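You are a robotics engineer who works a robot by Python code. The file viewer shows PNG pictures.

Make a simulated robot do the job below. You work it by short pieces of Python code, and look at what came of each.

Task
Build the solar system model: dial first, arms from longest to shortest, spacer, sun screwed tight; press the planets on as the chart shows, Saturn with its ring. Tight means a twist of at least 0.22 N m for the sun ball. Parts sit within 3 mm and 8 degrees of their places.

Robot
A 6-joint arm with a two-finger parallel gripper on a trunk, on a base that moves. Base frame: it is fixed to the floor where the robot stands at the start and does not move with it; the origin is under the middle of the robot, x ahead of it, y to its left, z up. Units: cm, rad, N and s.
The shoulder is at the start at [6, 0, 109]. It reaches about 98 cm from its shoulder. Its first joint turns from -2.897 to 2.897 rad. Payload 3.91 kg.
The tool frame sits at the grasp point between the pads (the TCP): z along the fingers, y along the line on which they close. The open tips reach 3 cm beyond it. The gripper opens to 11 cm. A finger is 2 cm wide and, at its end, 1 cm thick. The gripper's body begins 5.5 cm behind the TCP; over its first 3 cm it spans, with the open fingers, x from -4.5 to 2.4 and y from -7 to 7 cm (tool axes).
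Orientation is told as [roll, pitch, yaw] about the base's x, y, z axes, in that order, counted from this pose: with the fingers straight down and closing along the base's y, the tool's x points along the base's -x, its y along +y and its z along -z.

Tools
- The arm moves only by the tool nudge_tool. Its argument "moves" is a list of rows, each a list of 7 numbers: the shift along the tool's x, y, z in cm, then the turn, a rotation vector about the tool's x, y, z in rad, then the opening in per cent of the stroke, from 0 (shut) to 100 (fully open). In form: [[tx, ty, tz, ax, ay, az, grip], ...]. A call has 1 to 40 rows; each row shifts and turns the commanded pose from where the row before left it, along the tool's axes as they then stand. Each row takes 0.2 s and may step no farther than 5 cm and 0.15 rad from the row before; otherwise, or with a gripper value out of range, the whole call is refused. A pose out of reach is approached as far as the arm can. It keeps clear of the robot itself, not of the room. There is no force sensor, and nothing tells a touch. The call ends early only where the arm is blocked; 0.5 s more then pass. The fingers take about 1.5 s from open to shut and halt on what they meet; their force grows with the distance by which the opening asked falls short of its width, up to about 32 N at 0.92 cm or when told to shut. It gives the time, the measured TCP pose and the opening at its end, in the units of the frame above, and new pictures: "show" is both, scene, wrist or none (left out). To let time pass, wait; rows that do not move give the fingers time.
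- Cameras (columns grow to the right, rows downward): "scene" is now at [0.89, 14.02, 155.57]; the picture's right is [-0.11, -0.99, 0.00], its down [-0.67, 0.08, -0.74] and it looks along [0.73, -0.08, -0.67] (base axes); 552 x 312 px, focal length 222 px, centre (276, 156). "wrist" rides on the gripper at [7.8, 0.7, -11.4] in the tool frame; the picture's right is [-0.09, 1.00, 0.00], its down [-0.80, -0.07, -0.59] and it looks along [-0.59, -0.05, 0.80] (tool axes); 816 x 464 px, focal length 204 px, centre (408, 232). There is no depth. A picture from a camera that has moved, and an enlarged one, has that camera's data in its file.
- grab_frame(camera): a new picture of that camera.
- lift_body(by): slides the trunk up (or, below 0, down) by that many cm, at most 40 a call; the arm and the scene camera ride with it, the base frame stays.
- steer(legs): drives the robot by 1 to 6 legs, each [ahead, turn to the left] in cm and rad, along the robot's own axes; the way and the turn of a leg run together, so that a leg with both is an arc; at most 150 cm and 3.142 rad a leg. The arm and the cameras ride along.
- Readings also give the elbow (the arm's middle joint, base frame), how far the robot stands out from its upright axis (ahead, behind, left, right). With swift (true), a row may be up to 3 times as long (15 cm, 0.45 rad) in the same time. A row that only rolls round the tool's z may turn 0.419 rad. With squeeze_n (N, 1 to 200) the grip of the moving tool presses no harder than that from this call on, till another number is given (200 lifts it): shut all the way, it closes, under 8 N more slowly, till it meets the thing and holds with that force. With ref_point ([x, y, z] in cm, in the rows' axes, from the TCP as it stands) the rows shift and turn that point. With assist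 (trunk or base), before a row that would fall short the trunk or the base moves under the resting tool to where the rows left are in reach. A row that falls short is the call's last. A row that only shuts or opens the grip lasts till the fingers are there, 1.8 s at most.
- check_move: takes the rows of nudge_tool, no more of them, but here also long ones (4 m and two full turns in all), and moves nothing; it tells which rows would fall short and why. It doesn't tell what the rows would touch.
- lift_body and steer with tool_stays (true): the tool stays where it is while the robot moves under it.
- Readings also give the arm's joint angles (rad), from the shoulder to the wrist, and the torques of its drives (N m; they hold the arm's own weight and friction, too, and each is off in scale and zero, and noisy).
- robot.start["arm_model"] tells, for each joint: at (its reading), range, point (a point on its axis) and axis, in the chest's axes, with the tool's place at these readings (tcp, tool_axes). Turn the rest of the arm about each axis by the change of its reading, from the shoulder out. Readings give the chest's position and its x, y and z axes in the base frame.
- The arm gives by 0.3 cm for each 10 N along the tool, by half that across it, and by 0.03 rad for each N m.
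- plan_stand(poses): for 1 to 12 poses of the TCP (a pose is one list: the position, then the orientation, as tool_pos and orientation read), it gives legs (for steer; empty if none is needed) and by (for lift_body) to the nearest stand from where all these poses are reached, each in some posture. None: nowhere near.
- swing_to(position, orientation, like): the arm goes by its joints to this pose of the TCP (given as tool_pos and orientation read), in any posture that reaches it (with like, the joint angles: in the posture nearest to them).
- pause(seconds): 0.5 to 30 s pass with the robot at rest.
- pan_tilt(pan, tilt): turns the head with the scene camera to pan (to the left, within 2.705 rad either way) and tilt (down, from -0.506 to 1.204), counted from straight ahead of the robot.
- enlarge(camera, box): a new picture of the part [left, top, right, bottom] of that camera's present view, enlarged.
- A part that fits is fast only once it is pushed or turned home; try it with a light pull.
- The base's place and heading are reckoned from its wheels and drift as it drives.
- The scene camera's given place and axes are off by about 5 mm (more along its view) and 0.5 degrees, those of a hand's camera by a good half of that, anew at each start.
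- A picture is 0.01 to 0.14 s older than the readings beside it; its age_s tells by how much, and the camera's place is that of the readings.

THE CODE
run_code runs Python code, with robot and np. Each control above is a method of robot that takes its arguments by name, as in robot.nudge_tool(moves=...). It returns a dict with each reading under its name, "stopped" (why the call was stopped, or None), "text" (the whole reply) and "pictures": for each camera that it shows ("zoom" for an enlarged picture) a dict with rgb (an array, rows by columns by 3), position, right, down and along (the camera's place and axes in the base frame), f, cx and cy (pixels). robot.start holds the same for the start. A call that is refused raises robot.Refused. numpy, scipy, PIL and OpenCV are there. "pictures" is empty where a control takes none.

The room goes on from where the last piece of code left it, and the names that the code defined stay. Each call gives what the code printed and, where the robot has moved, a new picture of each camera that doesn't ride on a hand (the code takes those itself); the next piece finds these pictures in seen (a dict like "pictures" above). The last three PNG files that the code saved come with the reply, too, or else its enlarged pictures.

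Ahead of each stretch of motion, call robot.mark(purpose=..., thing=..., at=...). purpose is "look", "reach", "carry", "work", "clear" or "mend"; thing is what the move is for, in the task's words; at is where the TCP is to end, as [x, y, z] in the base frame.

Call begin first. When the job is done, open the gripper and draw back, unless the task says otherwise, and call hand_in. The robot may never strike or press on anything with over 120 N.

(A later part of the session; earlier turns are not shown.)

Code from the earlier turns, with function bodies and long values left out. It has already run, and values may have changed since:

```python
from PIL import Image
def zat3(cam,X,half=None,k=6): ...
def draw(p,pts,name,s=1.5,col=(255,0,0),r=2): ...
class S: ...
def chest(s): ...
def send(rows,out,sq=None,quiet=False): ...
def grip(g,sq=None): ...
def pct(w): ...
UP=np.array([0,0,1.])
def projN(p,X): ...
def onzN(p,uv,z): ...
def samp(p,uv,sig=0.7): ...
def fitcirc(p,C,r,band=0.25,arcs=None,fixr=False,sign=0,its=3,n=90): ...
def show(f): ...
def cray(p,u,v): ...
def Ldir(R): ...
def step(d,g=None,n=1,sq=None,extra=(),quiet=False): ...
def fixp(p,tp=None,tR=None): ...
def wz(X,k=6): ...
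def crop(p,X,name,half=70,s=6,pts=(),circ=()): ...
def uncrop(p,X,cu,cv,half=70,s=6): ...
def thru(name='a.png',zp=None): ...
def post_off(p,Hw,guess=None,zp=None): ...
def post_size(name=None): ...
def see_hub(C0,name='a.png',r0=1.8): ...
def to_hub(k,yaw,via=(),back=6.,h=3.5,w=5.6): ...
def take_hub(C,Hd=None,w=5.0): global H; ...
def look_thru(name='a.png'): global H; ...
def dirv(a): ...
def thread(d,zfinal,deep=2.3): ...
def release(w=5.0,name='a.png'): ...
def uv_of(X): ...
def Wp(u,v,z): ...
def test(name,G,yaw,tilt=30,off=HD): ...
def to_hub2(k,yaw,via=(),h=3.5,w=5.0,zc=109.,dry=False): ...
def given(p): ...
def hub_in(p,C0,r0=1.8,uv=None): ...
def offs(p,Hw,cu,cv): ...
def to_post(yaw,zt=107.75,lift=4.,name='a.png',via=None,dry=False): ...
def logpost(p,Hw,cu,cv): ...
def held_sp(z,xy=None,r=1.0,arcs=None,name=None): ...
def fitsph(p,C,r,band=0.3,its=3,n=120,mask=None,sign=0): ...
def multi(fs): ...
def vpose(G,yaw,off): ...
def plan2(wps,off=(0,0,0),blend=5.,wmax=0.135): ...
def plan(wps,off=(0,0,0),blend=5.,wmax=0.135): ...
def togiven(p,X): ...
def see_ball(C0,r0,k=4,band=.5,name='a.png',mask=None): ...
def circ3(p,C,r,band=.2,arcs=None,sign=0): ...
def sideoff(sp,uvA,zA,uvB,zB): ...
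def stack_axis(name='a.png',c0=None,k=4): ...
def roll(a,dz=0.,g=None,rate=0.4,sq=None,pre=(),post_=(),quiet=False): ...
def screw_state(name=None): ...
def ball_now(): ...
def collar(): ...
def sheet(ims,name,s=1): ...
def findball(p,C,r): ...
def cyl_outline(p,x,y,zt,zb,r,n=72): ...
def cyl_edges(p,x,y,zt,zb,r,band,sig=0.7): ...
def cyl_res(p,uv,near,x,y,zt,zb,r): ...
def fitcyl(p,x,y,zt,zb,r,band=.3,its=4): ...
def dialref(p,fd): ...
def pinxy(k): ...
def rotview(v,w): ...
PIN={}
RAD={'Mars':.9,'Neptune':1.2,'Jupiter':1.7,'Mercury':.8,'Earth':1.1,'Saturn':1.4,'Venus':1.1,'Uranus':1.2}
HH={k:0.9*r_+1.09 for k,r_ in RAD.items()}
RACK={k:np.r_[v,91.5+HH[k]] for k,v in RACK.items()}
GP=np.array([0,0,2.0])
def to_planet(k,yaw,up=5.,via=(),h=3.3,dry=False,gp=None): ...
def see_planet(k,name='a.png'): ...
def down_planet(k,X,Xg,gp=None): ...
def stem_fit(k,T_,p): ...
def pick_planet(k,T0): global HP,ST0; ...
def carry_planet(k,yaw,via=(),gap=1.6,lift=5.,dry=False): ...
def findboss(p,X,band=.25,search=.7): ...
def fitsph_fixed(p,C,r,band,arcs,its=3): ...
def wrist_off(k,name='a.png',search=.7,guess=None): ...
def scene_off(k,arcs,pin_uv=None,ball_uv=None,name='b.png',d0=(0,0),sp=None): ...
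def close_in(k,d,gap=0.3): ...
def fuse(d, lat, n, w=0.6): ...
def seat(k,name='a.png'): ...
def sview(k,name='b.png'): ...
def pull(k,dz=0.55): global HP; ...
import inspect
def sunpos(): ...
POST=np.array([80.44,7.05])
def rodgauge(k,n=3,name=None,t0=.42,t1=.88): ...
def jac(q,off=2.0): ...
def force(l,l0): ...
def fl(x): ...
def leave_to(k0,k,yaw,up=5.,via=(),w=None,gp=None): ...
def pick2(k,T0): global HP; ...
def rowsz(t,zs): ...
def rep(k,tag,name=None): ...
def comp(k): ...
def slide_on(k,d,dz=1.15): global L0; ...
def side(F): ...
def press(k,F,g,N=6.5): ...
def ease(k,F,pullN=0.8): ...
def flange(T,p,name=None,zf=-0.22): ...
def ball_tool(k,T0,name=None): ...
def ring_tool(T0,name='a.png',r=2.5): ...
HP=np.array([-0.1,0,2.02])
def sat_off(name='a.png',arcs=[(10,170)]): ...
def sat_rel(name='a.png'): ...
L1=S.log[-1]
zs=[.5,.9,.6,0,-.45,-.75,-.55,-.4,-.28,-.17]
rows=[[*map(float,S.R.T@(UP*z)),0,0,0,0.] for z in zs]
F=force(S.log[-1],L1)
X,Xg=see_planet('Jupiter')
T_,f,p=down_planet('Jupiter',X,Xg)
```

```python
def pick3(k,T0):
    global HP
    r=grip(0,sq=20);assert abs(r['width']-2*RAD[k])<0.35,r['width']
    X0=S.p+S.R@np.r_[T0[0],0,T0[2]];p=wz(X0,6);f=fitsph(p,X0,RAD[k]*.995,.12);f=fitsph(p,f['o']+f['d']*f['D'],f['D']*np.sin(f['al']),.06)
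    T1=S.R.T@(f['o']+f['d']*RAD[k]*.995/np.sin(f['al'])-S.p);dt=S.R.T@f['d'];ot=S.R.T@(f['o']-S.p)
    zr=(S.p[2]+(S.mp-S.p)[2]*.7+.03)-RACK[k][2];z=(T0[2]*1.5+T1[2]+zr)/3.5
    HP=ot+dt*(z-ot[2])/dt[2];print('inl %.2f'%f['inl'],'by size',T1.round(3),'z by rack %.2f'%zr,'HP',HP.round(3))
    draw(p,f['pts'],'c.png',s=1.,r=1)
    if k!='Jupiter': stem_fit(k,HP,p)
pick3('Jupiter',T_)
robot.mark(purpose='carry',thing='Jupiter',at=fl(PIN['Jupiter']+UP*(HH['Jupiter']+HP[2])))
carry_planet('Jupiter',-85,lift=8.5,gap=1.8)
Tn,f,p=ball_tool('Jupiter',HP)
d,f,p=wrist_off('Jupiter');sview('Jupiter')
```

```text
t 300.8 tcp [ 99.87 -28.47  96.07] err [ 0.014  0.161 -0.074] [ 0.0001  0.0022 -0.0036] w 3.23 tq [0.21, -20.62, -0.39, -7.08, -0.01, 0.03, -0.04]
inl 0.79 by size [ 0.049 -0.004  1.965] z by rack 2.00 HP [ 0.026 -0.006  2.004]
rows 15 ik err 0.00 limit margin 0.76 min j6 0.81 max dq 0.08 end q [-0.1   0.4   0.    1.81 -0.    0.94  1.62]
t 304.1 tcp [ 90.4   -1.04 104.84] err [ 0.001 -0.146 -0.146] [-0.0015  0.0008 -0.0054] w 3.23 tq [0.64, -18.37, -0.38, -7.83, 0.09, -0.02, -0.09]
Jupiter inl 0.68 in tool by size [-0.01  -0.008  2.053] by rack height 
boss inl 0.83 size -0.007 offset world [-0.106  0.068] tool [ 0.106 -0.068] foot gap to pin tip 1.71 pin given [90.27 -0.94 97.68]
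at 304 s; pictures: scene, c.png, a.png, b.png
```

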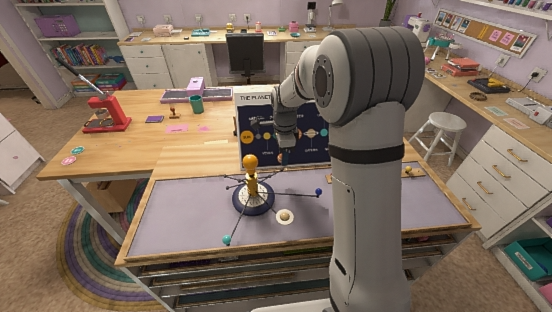

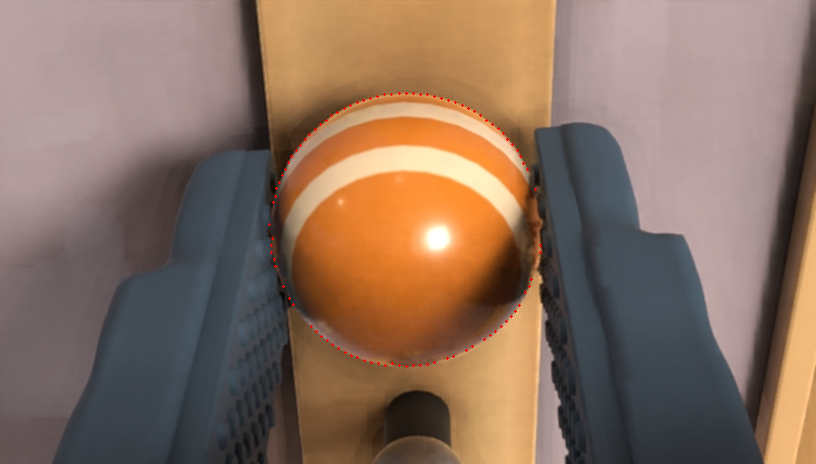

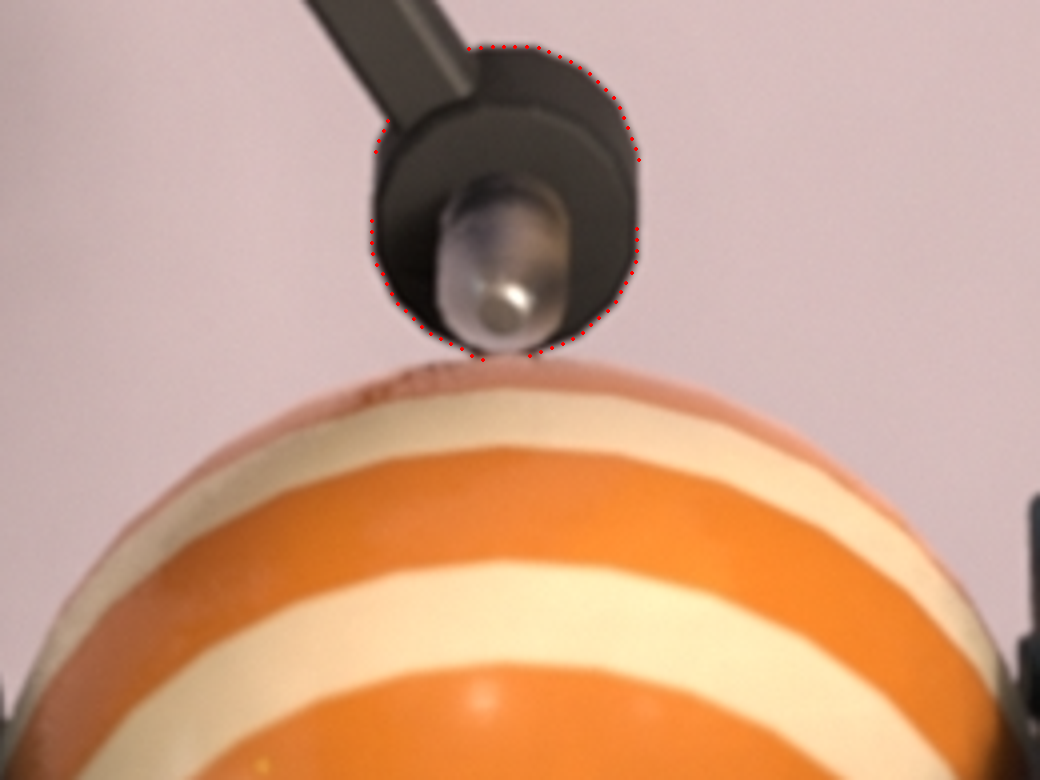

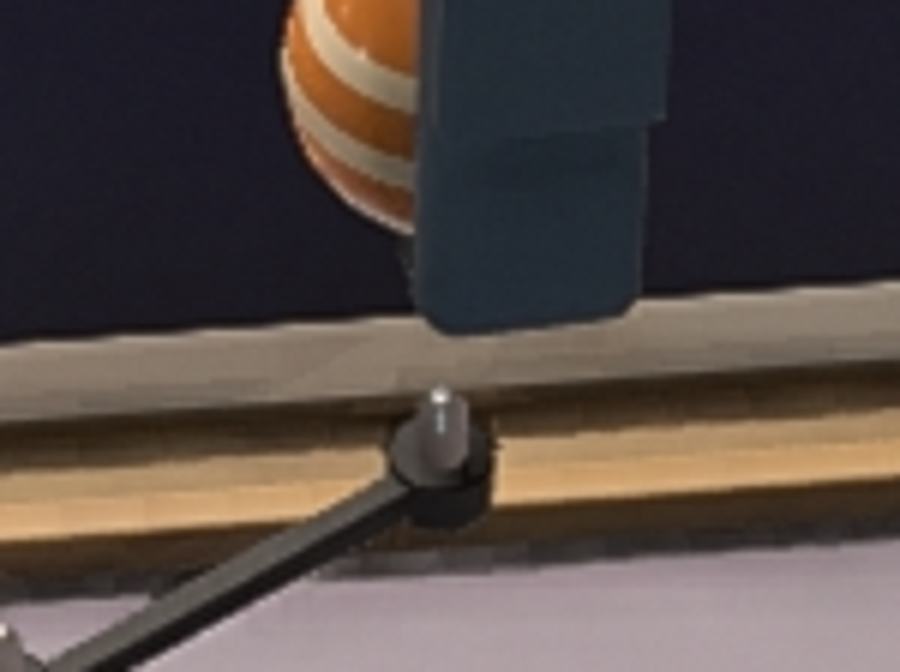

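```python
lat,n=scene_off('Jupiter',[(130,235)],d0=d,name=None)
d,f,p=close_in('Jupiter',fuse(d,lat,n,.4))
lat,n=scene_off('Jupiter',[(130,235)],d0=d)
```

```text
scene: boss inl 0.42 ball inl 1.00 lateral 0.069 (wrist says 0.089) depth -0.213 (wrist -0.089) n [-0.21  0.98  0.  ]
rows 5 ik err 0.00 limit margin 0.74 min j6 0.90 max dq 0.01 end q [-0.1   0.42  0.    1.83 -0.    0.9   1.62]
t 305.4 tcp [ 90.36  -0.89 103.44] err [ 0.057  0.036 -0.041] [-0.0019  0.0003 -0.0043] w 3.23 tq [0.11, -18.11, -0.22, -7.77, -0.05, 0.0, -0.03]
boss inl 0.35 size -0.001 offset world [-0.051 -0.022] tool [ 0.001 -0.055] foot gap to pin tip 0.28 pin given [90.29 -0.87 97.73]
scene: boss inl 0.53 ball inl 1.00 lateral -0.035 (wrist says -0.010) depth -0.152 (wrist -0.054) n [-0.21  0.98  0.  ]
at 305 s; pictures: scene, a.png, b.png
```

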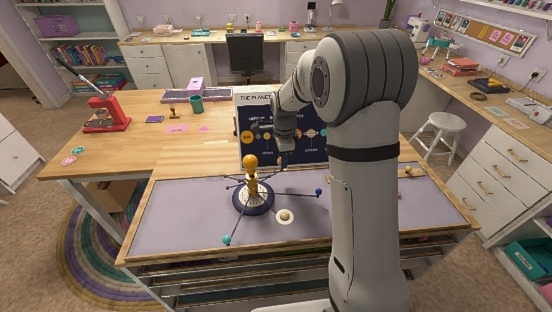

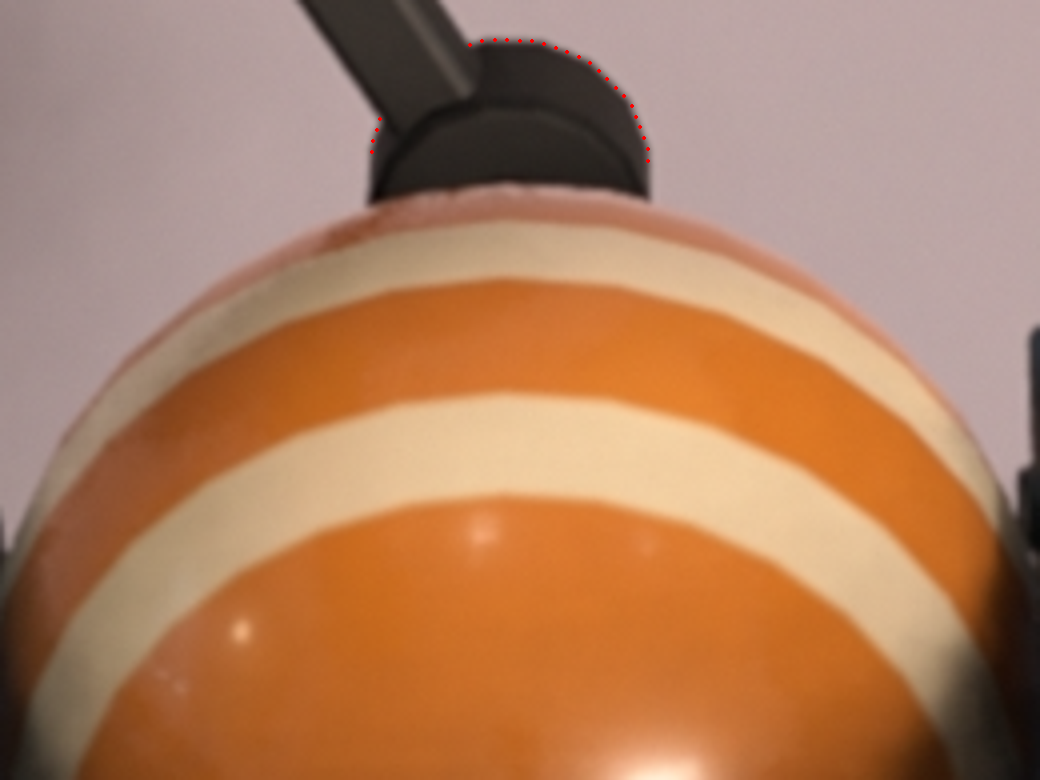

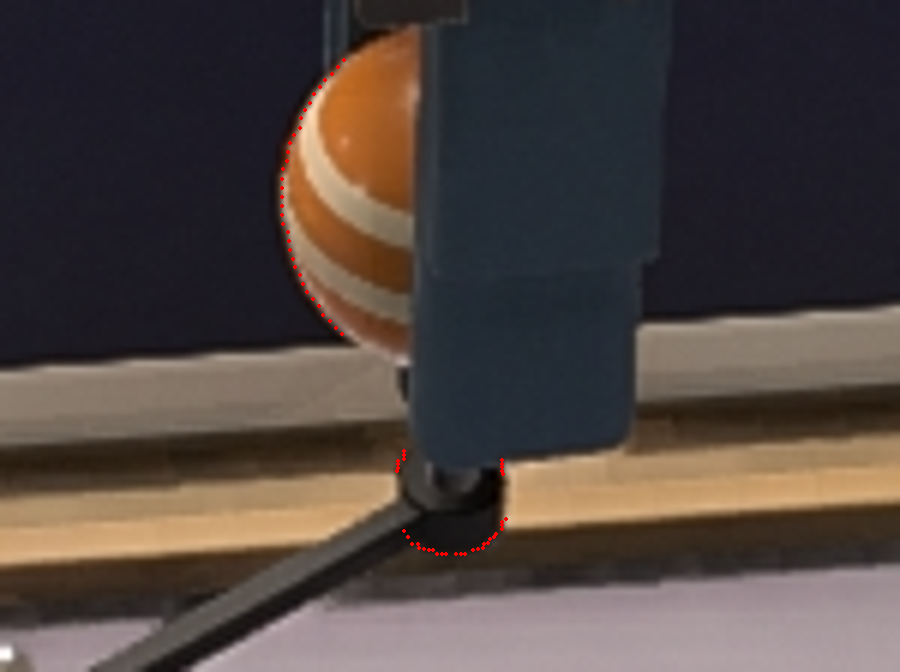

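```python
def comp(k): return 0.026+0.026*(np.linalg.norm(PIN[k][:2]-POST)/22)**2
F,g=slide_on('Jupiter',0.5*fuse(d,lat,n),1.15)
assert F[2]<4.5 and g<0.35
F,g=press('Jupiter',F,min(g,0.1),7.5)
```

```text
slid t 306.3 cmd z 102.33 read z 102.21 F [-0.7  1.3  1.9] tq [1.23, -17.57, -0.17, -7.28, -0.22, -0.17, -0.02]
Jupiter inl 0.67 in tool by size [ 0.022 -0.002  2.011] by rack height 
stem foot off the ball axis [0.26  0.057] inl 1.00
SEAT gap foot-boss -0.09 side 0.04 boss inl 0.26 ball shift [-0.  0.  0.]
pressed t 306.8 cmd z 102.09 read z 102.20 F [-0.6  0.3  6.9] tq [0.45, -14.94, -0.69, -5.8, -0.09, -0.16, -0.01]
Jupiter inl 0.71 in tool by size [ 0.007 -0.007  2.031] by rack height 
stem foot off the ball axis [-0.145 -0.06 ] inl 0.96
SEAT gap foot-boss -0.08 side 0.04 boss inl 0.25 ball shift [-0.  0.  0.]
at 307 s; pictures: scene, a.png, b.png
```

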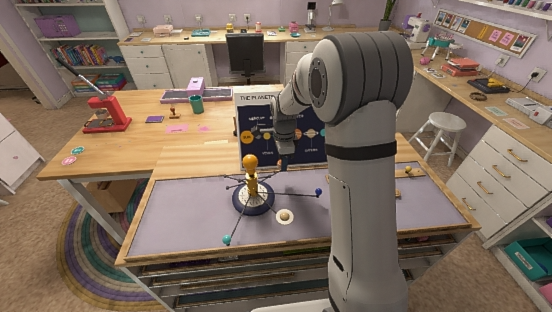

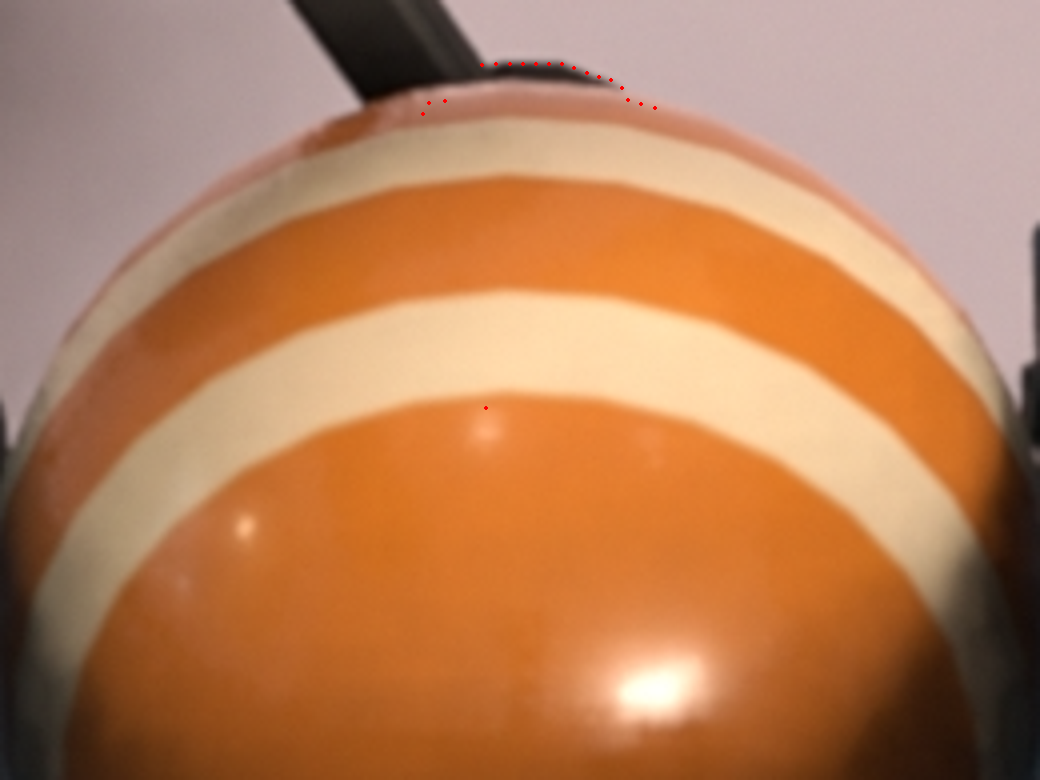

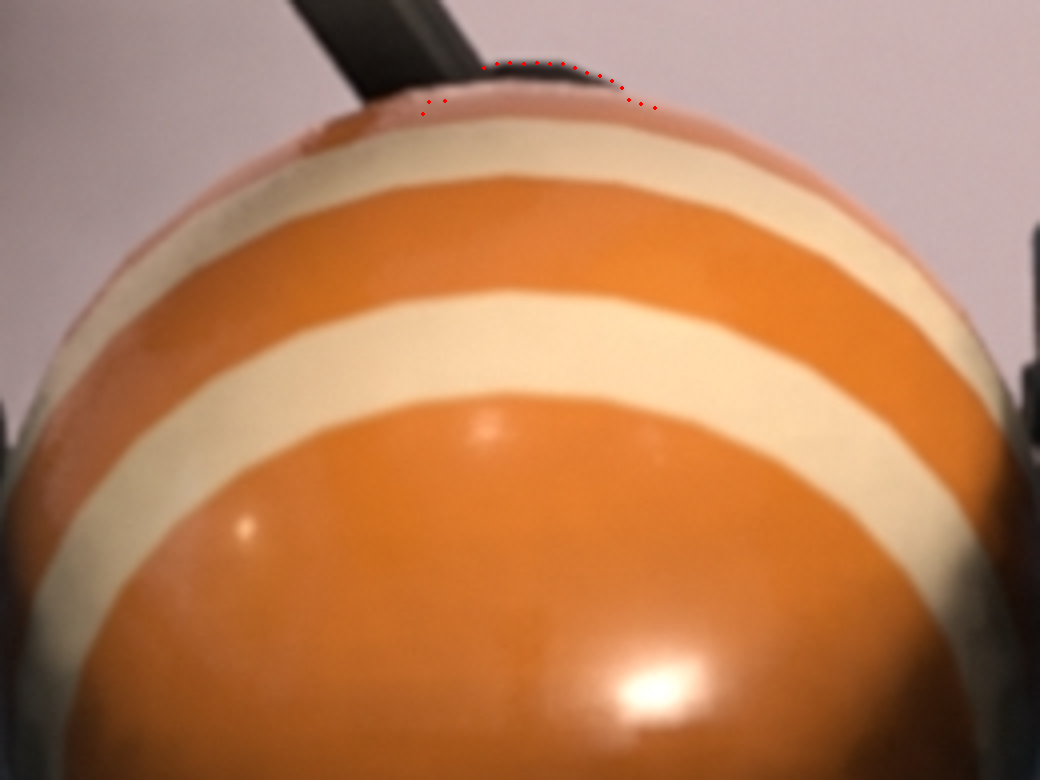

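```python
rowsz(side(F),[.24,.16]);F,g=rep('Jupiter','eased','a.png')
```

```text
eased t 307.4 cmd z 102.49 read z 102.22 F [ 0.5  0.7 -4. ] tq [0.34, -20.85, -0.3, -8.5, -0.17, 0.02, 0.04]
Jupiter inl 0.77 in tool by size [ 0.015 -0.003  2.019] by rack height 
stem foot off the ball axis [-0.149 -0.051] inl 0.92
SEAT gap foot-boss -0.10 side 0.06 boss inl 0.24 ball shift [-0.  0.  0.]
at 307 s; pictures: scene, a.png
```

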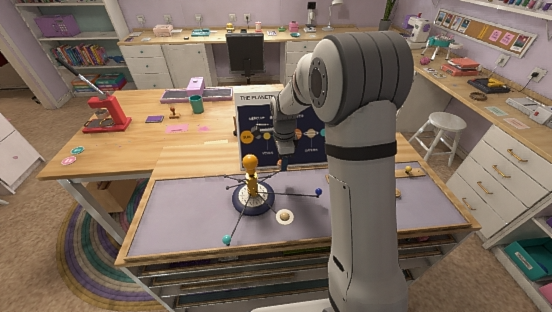

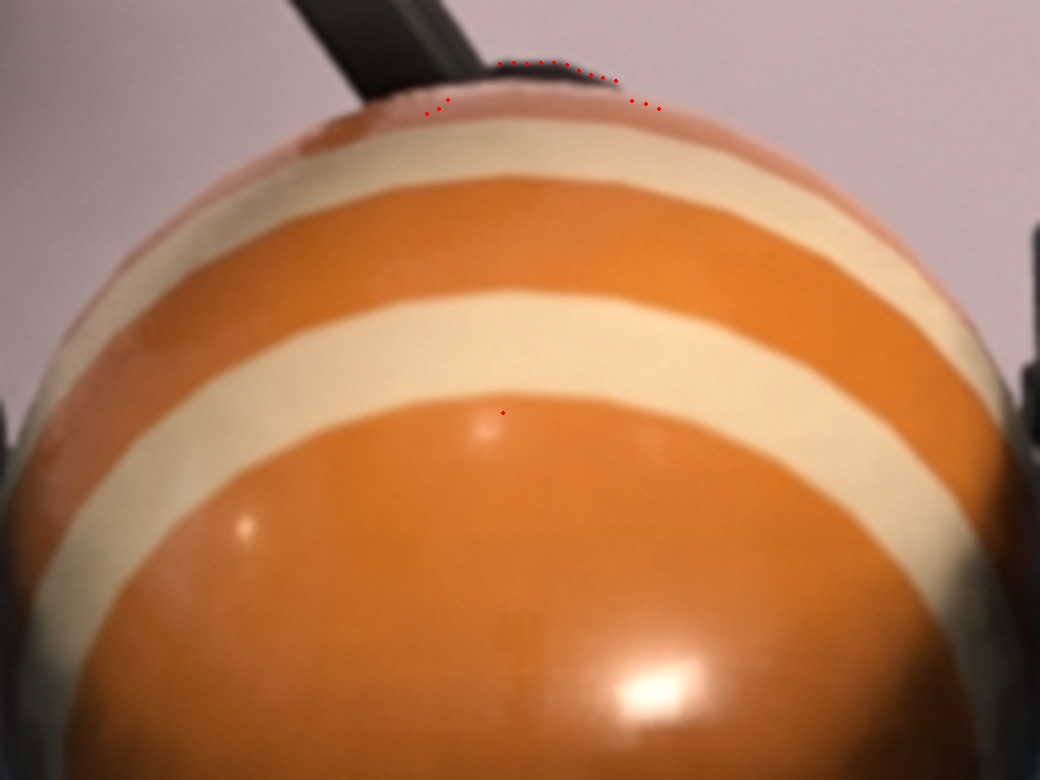

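```python
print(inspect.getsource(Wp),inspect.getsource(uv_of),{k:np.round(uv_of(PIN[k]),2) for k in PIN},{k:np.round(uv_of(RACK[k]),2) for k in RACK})
X,Xg=leave_to('Jupiter','Mars',-85,up=4.5);sview('Jupiter')
```

```text
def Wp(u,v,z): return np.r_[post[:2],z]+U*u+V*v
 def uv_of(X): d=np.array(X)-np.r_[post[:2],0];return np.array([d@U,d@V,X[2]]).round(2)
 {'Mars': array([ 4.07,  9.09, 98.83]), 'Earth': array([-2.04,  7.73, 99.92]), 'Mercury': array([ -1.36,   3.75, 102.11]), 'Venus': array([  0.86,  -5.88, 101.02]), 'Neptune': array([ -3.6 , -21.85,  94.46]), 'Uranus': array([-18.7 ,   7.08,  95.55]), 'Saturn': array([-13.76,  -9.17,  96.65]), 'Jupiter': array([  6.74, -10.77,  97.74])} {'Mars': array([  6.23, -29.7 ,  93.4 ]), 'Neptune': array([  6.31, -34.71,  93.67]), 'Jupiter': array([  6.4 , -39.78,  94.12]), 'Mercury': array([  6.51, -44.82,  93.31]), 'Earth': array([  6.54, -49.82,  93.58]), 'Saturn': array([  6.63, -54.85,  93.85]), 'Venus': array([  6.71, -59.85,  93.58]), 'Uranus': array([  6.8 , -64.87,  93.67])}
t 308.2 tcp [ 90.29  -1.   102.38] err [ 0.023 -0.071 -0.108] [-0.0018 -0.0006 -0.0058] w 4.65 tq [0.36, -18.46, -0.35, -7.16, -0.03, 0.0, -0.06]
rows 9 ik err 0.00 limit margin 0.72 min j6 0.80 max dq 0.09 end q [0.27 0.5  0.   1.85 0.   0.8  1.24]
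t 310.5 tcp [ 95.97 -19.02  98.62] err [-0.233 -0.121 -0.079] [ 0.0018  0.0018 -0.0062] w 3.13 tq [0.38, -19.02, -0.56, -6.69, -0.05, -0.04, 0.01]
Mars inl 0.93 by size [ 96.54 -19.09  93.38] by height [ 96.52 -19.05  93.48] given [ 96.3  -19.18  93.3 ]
at 310 s; pictures: scene, a.png, b.png
```

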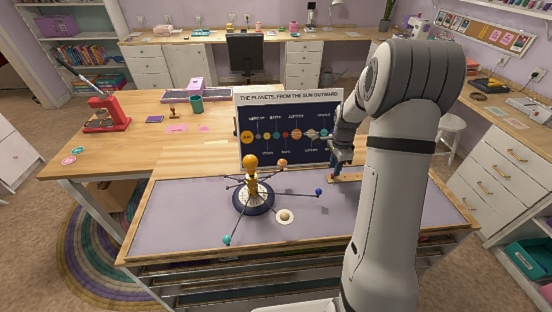

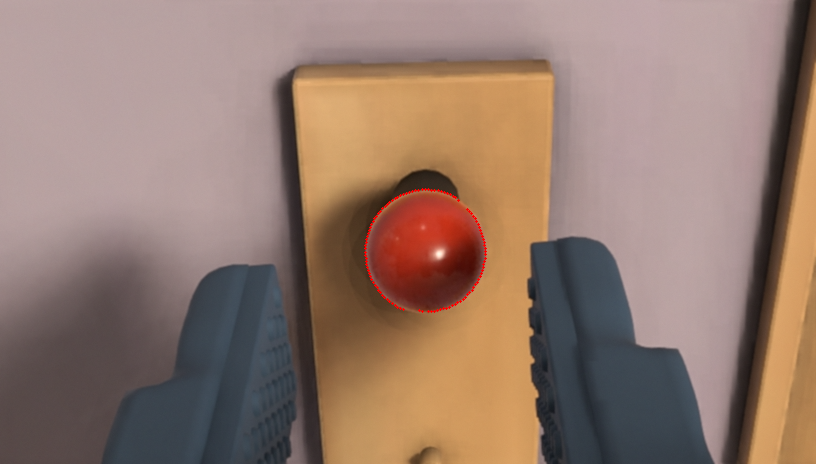

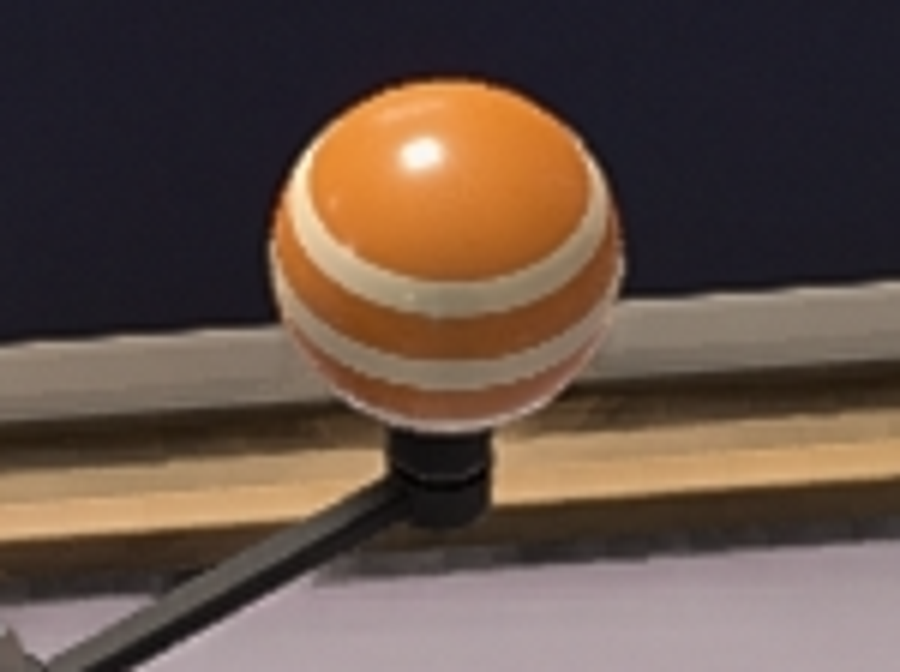

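```python
T_,f,p=down_planet('Mars',X,Xg)
```

```text
t 312.0 tcp [ 96.42 -19.11  95.43] err [-0.027 -0.008  0.032] [ 0.0014  0.001  -0.0043] w 2.74 tq [0.3, -20.33, -0.36, -6.65, 0.04, 0.04, -0.04]
Mars inl 0.97 in tool by size [ 0.024 -0.096  1.724] by rack height [-0.159 -0.117  2.035]
at 312 s; pictures: scene, a.png
```

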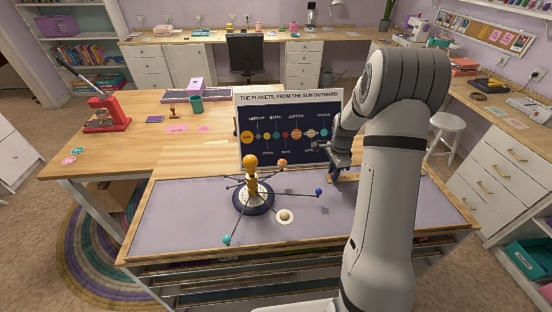

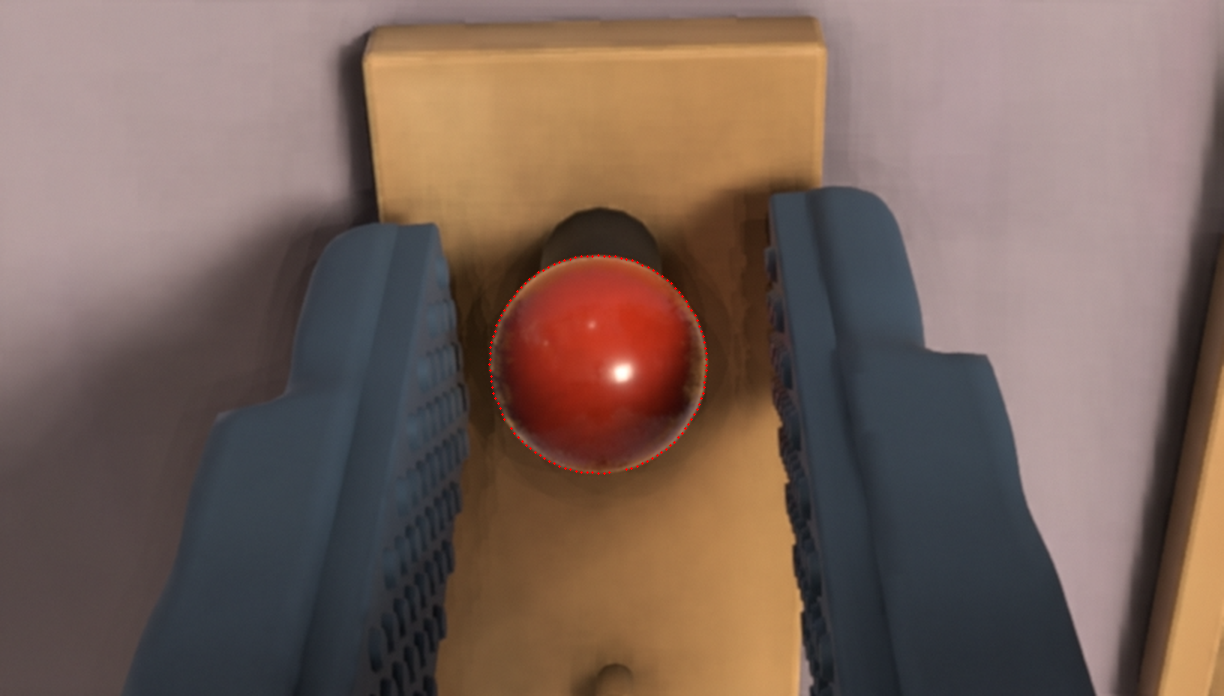

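```python
def pick4(k,T0,zw=.25):
    global HP
    dy=float(0.65*T0[1]) if abs(T0[1])>.06 else 0.
    rows=([[0,dy,0,0,0,0,0.]] if dy else [])+[[0,0,0,0,0,0,0.]]
    z0=S.mp[2];r=send(rows,[(S.p+S.R@[0,dy,0],S.R)],sq=20);assert abs(r['width']-2*RAD[k])<0.35,r['width']
    X0=S.p+S.R@np.r_[T0[0],0,T0[2]];p=wz(X0,6);f=fitsph(p,X0,RAD[k]*.995,.15);f=fitsph(p,f['o']+f['d']*f['D'],f['D']*np.sin(f['al']),.06)
    T1=S.R.T@(f['o']+f['d']*RAD[k]*.995/np.sin(f['al'])-S.p);dt=S.R.T@f['d'];ot=S.R.T@(f['o']-S.p)
    zr=(S.p[2]+((S.mp[2]+z0)/2-S.p[2])*.8+.02)-RACK[k][2];z=zw*(T0[2]+T1[2])/2+(1-zw)*zr
    HP=ot+dt*(z-ot[2])/dt[2];print('inl %.2f'%f['inl'],'by size',T1.round(3),'z by rack %.2f'%zr,'HP',HP.round(3))
    draw(p,f['pts'],'c.png',s=1.,r=1);return stem_fit(k,HP,p)[0]
SO=pick4('Mars',T_)
robot.mark(purpose='carry',thing='Mars',at=fl(PIN['Mars']+UP*(HH['Mars']+HP[2])))
carry_planet('Mars',-85,lift=7.,via=[(Wp(8,-18,106.5),-85),(Wp(8,3,106.8),-85)])
Tn,f,p=ball_tool('Mars',HP);stem_fit('Mars',HP,p)
d,f,p=wrist_off('Mars');sview('Mars')
```

```text
t 313.2 tcp [ 96.28 -19.24  95.23] err [-0.105 -0.111 -0.174] [ 0.002   0.0016 -0.0028] w 1.66 tq [0.76, -19.25, -0.27, -6.68, 0.06, 0.06, -0.09]
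inl 0.73 by size [-0.1   -0.     1.928] z by rack 1.97 HP [-0.102 -0.001  1.931]
stem foot off the ball axis [ 0.01 -0.02] inl 1.00
rows 17 ik err 0.00 limit margin 0.71 min j6 0.74 max dq 0.08 end q [-0.48  0.48  0.    1.67 -0.    0.99  1.99]
t 317.1 tcp [ 81.26  16.9  104.83] err [ 0.049 -0.154 -0.248] [-0.0005 -0.0009 -0.0057] w 1.66 tq [0.43, -20.14, -0.36, -7.65, 0.04, -0.06, -0.08]
Mars inl 0.59 in tool by size [-0.075 -0.008  1.873] by rack height 
stem foot off the ball axis [-0.002  0.006] inl 0.98
boss inl 0.72 size -0.004 offset world [-0.031 -0.034] tool [-0.018 -0.042] foot gap to pin tip 1.45 pin given [81.28 16.79 98.74]
at 317 s; pictures: scene, c.png, a.png, b.png
```

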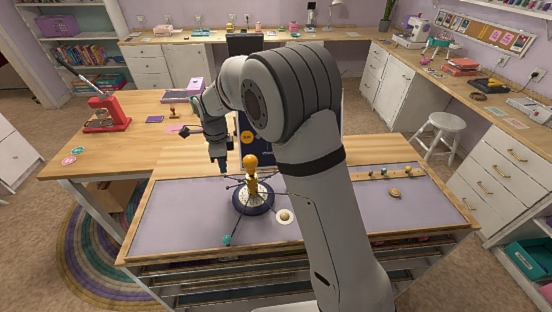

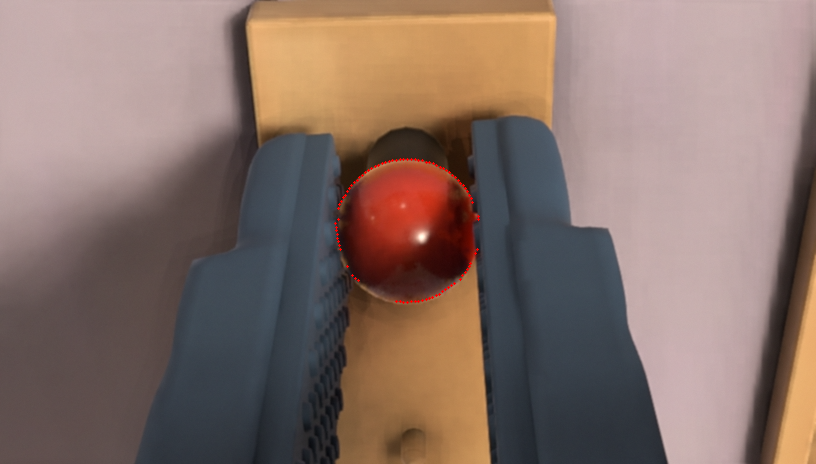

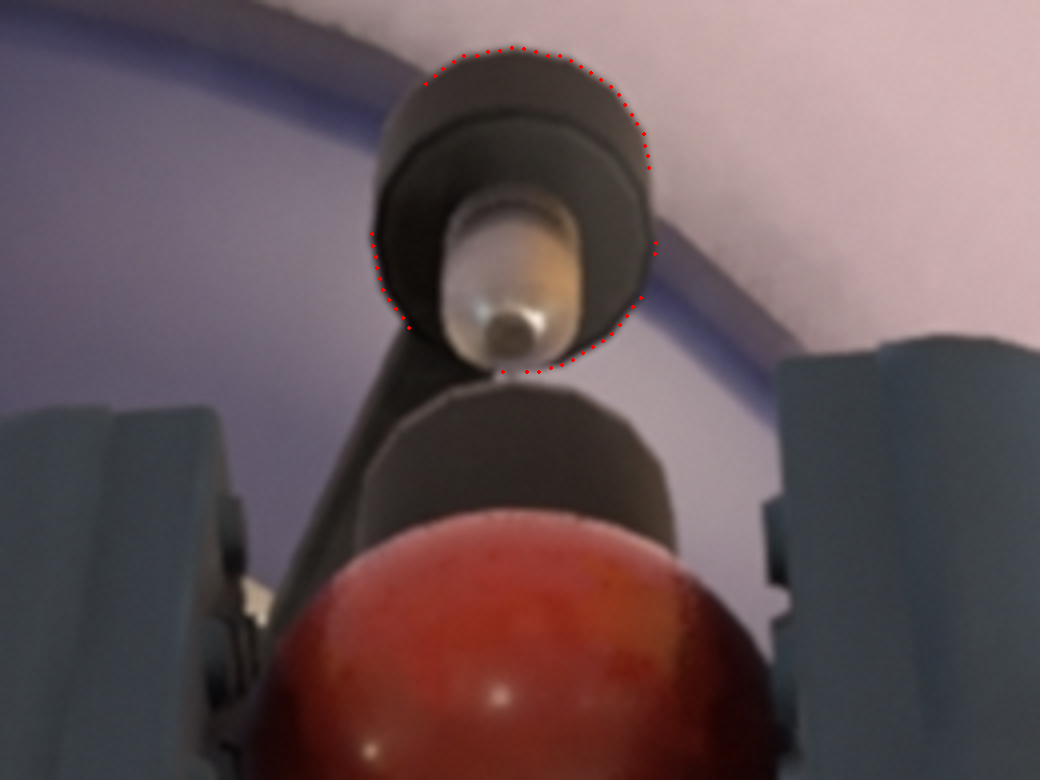

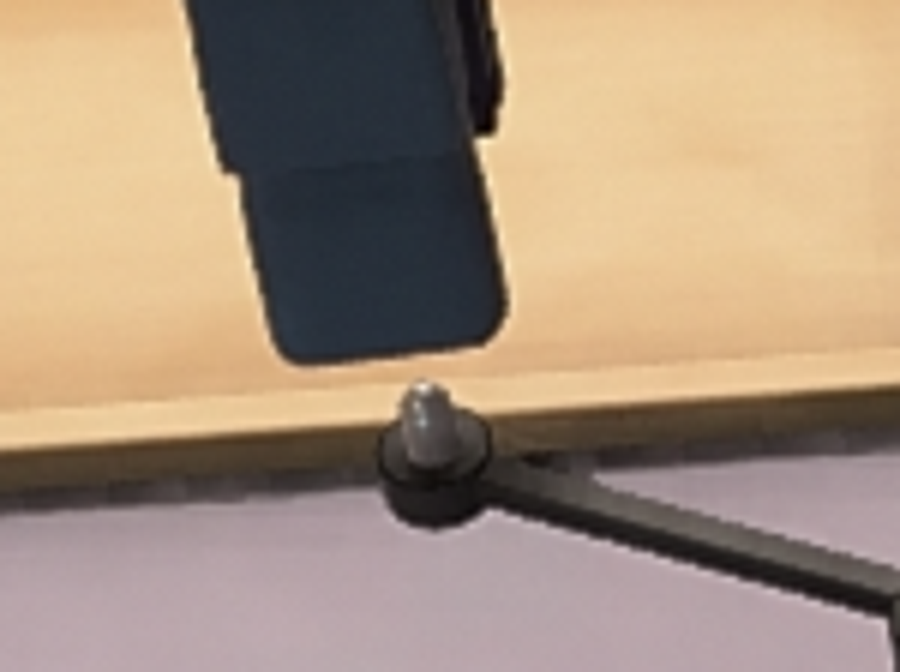

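```python
d,f,p=close_in('Mars',d)
Image.fromarray(zat3('scene',Wp(2,5,108),k=4)['rgb']).resize((1104,624),Image.LANCZOS).save('b.png')
Image.fromarray(S.pw['rgb']).save('c.png')
```

```text
rows 5 ik err 0.00 limit margin 0.88 min j6 0.96 max dq 0.01 end q [-0.48  0.49  0.    1.69 -0.    0.96  1.99]
t 318.2 tcp [ 81.12  16.97 103.64] err [-0.091  0.042 -0.146] [-0.0019  0.0021 -0.0057] w 1.66 tq [0.49, -20.0, -0.38, -7.36, 0.04, -0.04, -0.1]
boss inl 0.64 size -0.000 offset world [-0.016  0.082] tool [0.081 0.02 ] foot gap to pin tip 0.21 pin given [81.13 16.97 98.78]
at 318 s; pictures: scene, a.png, b.png, c.png
```

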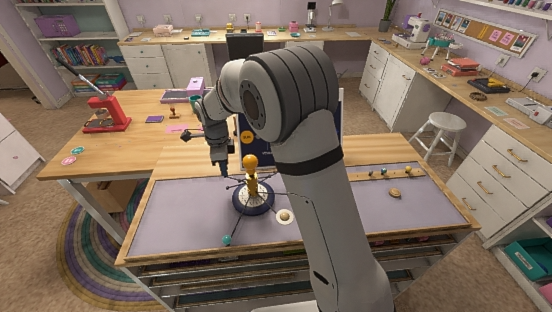

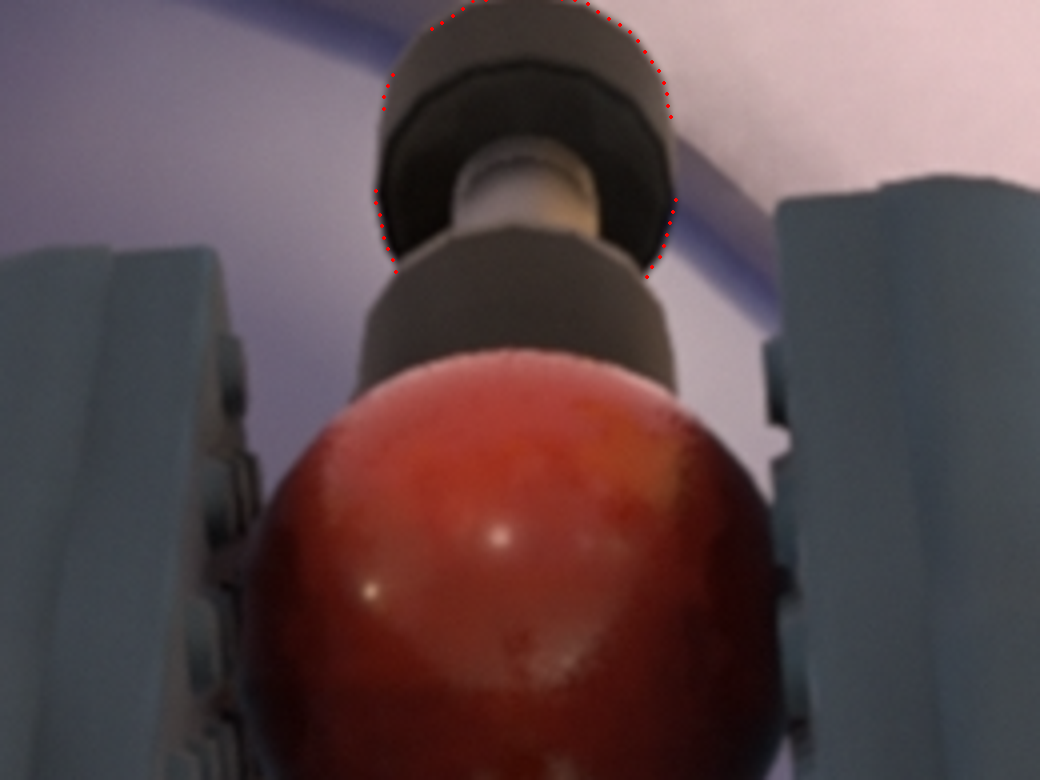

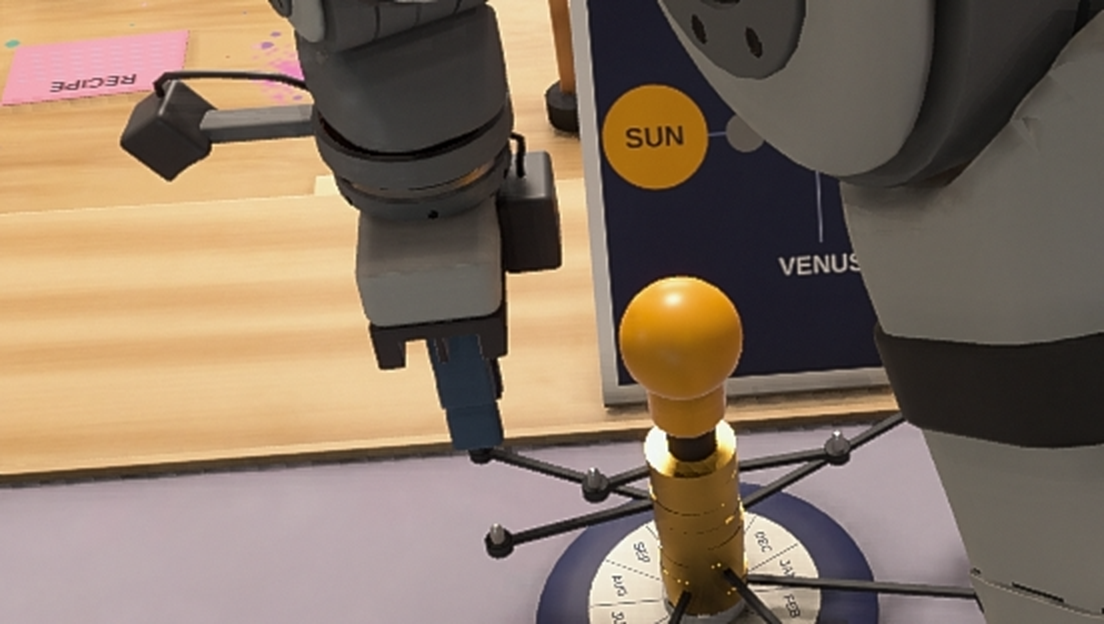

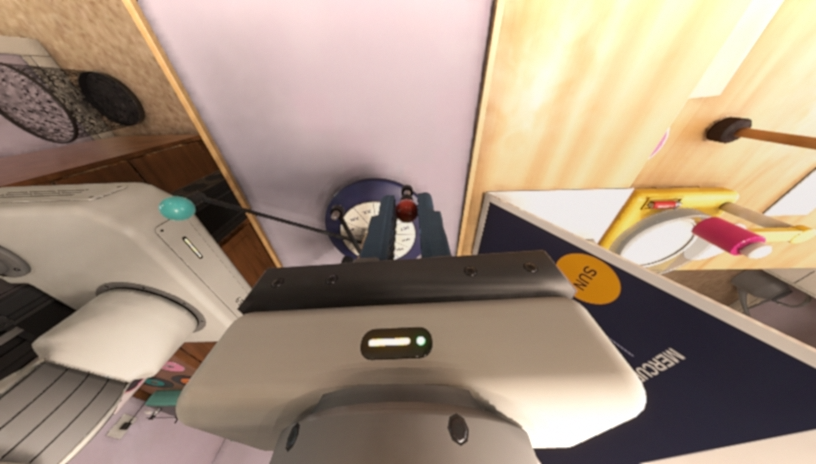

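```python
F,g=slide_on('Mars',0.5*(d-0.04*S.R[:2,0]),1.08)
assert F[2]<5.5 and g<0.35
F,g=press('Mars',F,min(g,0.15),7.5)
```

```text
slid t 319.1 cmd z 102.70 read z 102.67 F [ 0.4  0.8 -0.4] tq [0.91, -20.01, -0.36, -7.24, -0.03, 0.14, -0.09]
Mars inl 0.57 in tool by size [-0.084 -0.011  1.889] by rack height 
stem foot off the ball axis [ 0.07  -0.093] inl 0.48
SEAT gap foot-boss 0.10 side -0.02 boss inl 0.51 ball shift [-0.01 -0.01  0.  ]
pressed t 319.7 cmd z 102.27 read z 102.43 F [-0.6 -0.4  8.7] tq [0.73, -15.45, -0.27, -4.83, 0.09, -0.23, -0.07]
Mars inl 0.57 in tool by size [-0.082 -0.009  1.883] by rack height 
stem foot off the ball axis [-0.006 -0.005] inl 0.97
SEAT gap foot-boss -0.05 side -0.00 boss inl 0.50 ball shift [-0.01 -0.01  0.  ]
at 320 s; pictures: scene, a.png, b.png
```

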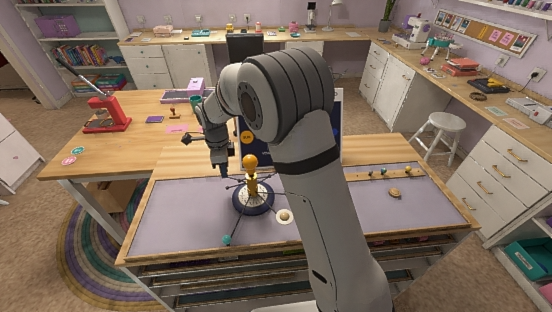

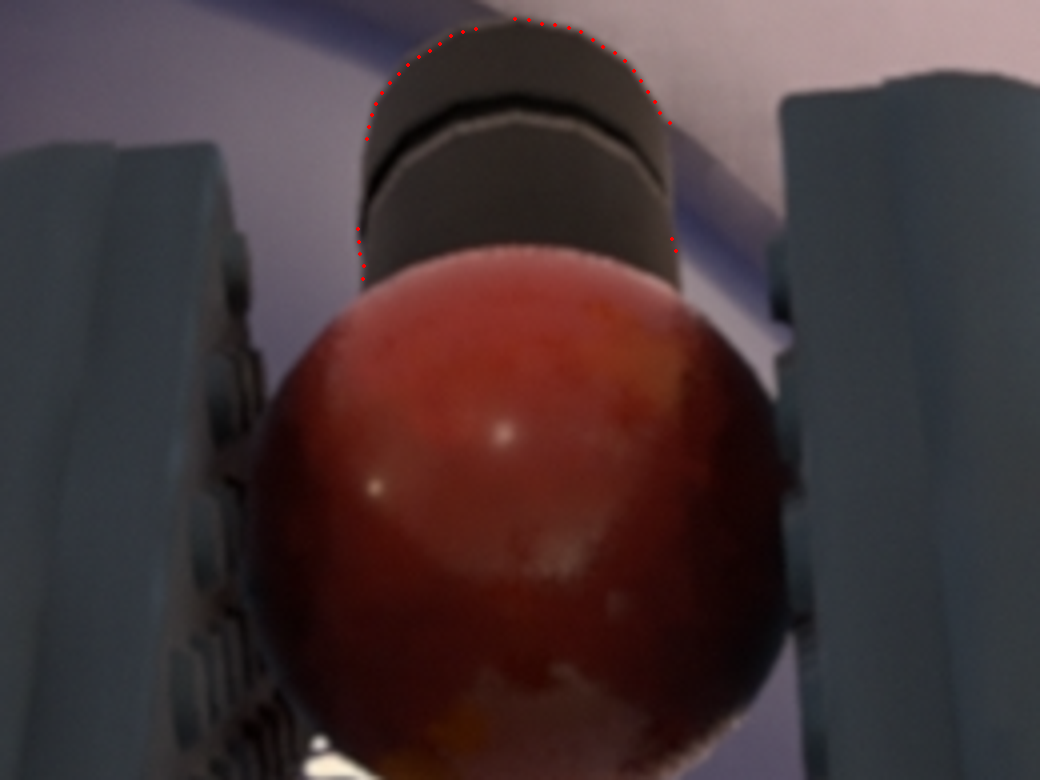

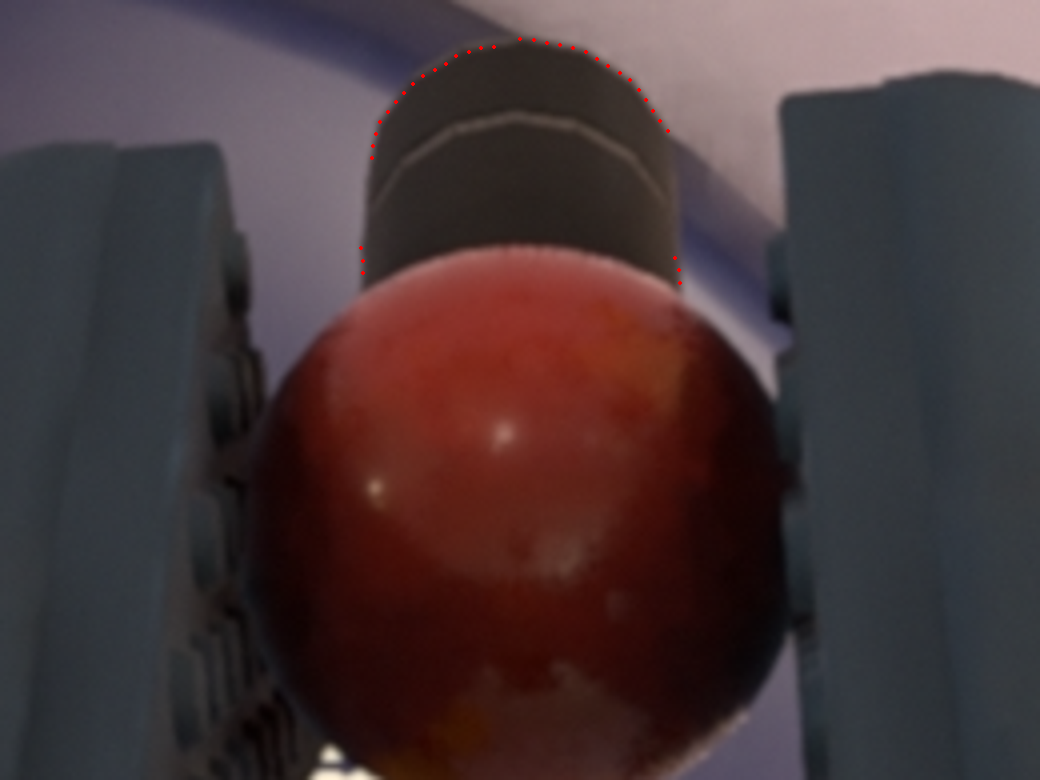

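```python
rowsz(side(F),[.22,.14]);F,g=rep('Mars','eased','a.png')
```

```text
eased t 320.3 cmd z 102.63 read z 102.40 F [-0.3 -2.3  0.9] tq [-0.69, -19.35, -0.24, -7.7, 0.36, -0.31, 0.0]
Mars inl 0.56 in tool by size [-0.08  -0.011  1.88 ] by rack height 
stem foot off the ball axis [-0.007 -0.003] inl 0.97
SEAT gap foot-boss -0.05 side 0.00 boss inl 0.50 ball shift [-0.01 -0.01  0.  ]
at 320 s; pictures: scene, a.png
```

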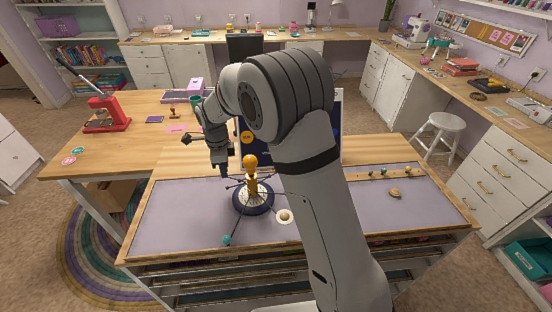

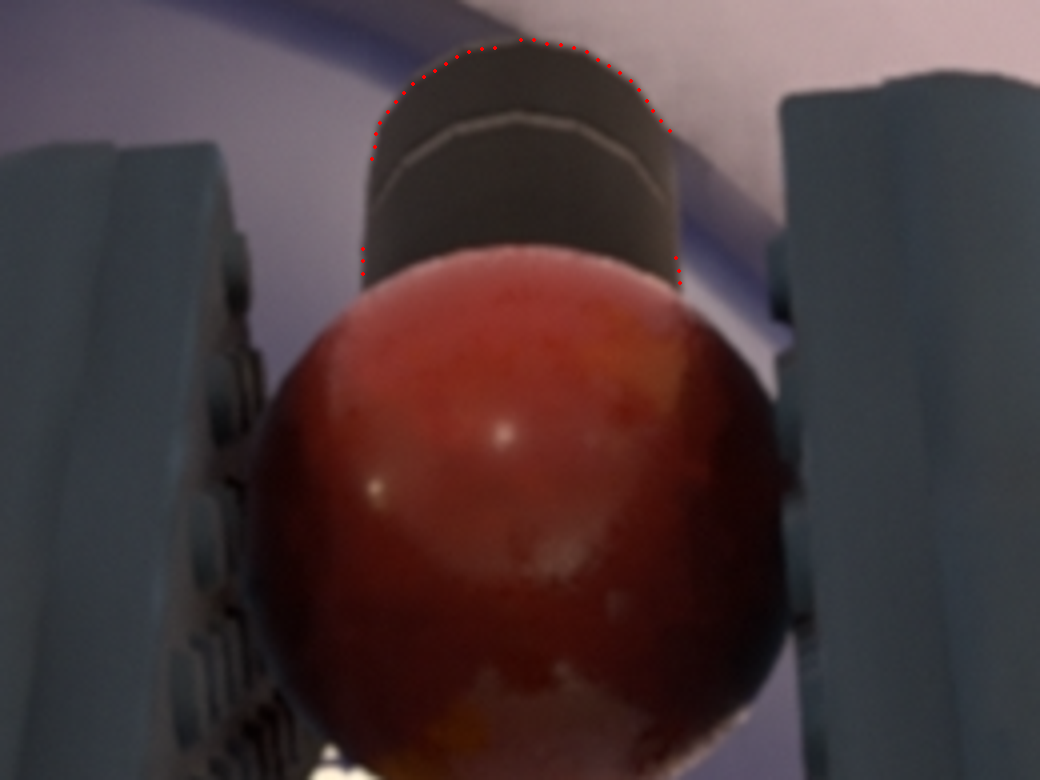

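```python
rowsz(side(F),[.09]);F,g=rep('Mars','pulled','a.png')
```

```text
pulled t 320.6 cmd z 102.72 read z 102.40 F [-0.4 -0.3 -0.3] tq [0.61, -20.34, -0.44, -7.57, 0.08, -0.16, -0.08]
Mars inl 0.56 in tool by size [-0.081 -0.01   1.881] by rack height 
stem foot off the ball axis [-0.007 -0.004] inl 0.97
SEAT gap foot-boss -0.05 side 0.00 boss inl 0.49 ball shift [-0.01 -0.01  0.  ]
at 321 s; pictures: scene, a.png
```

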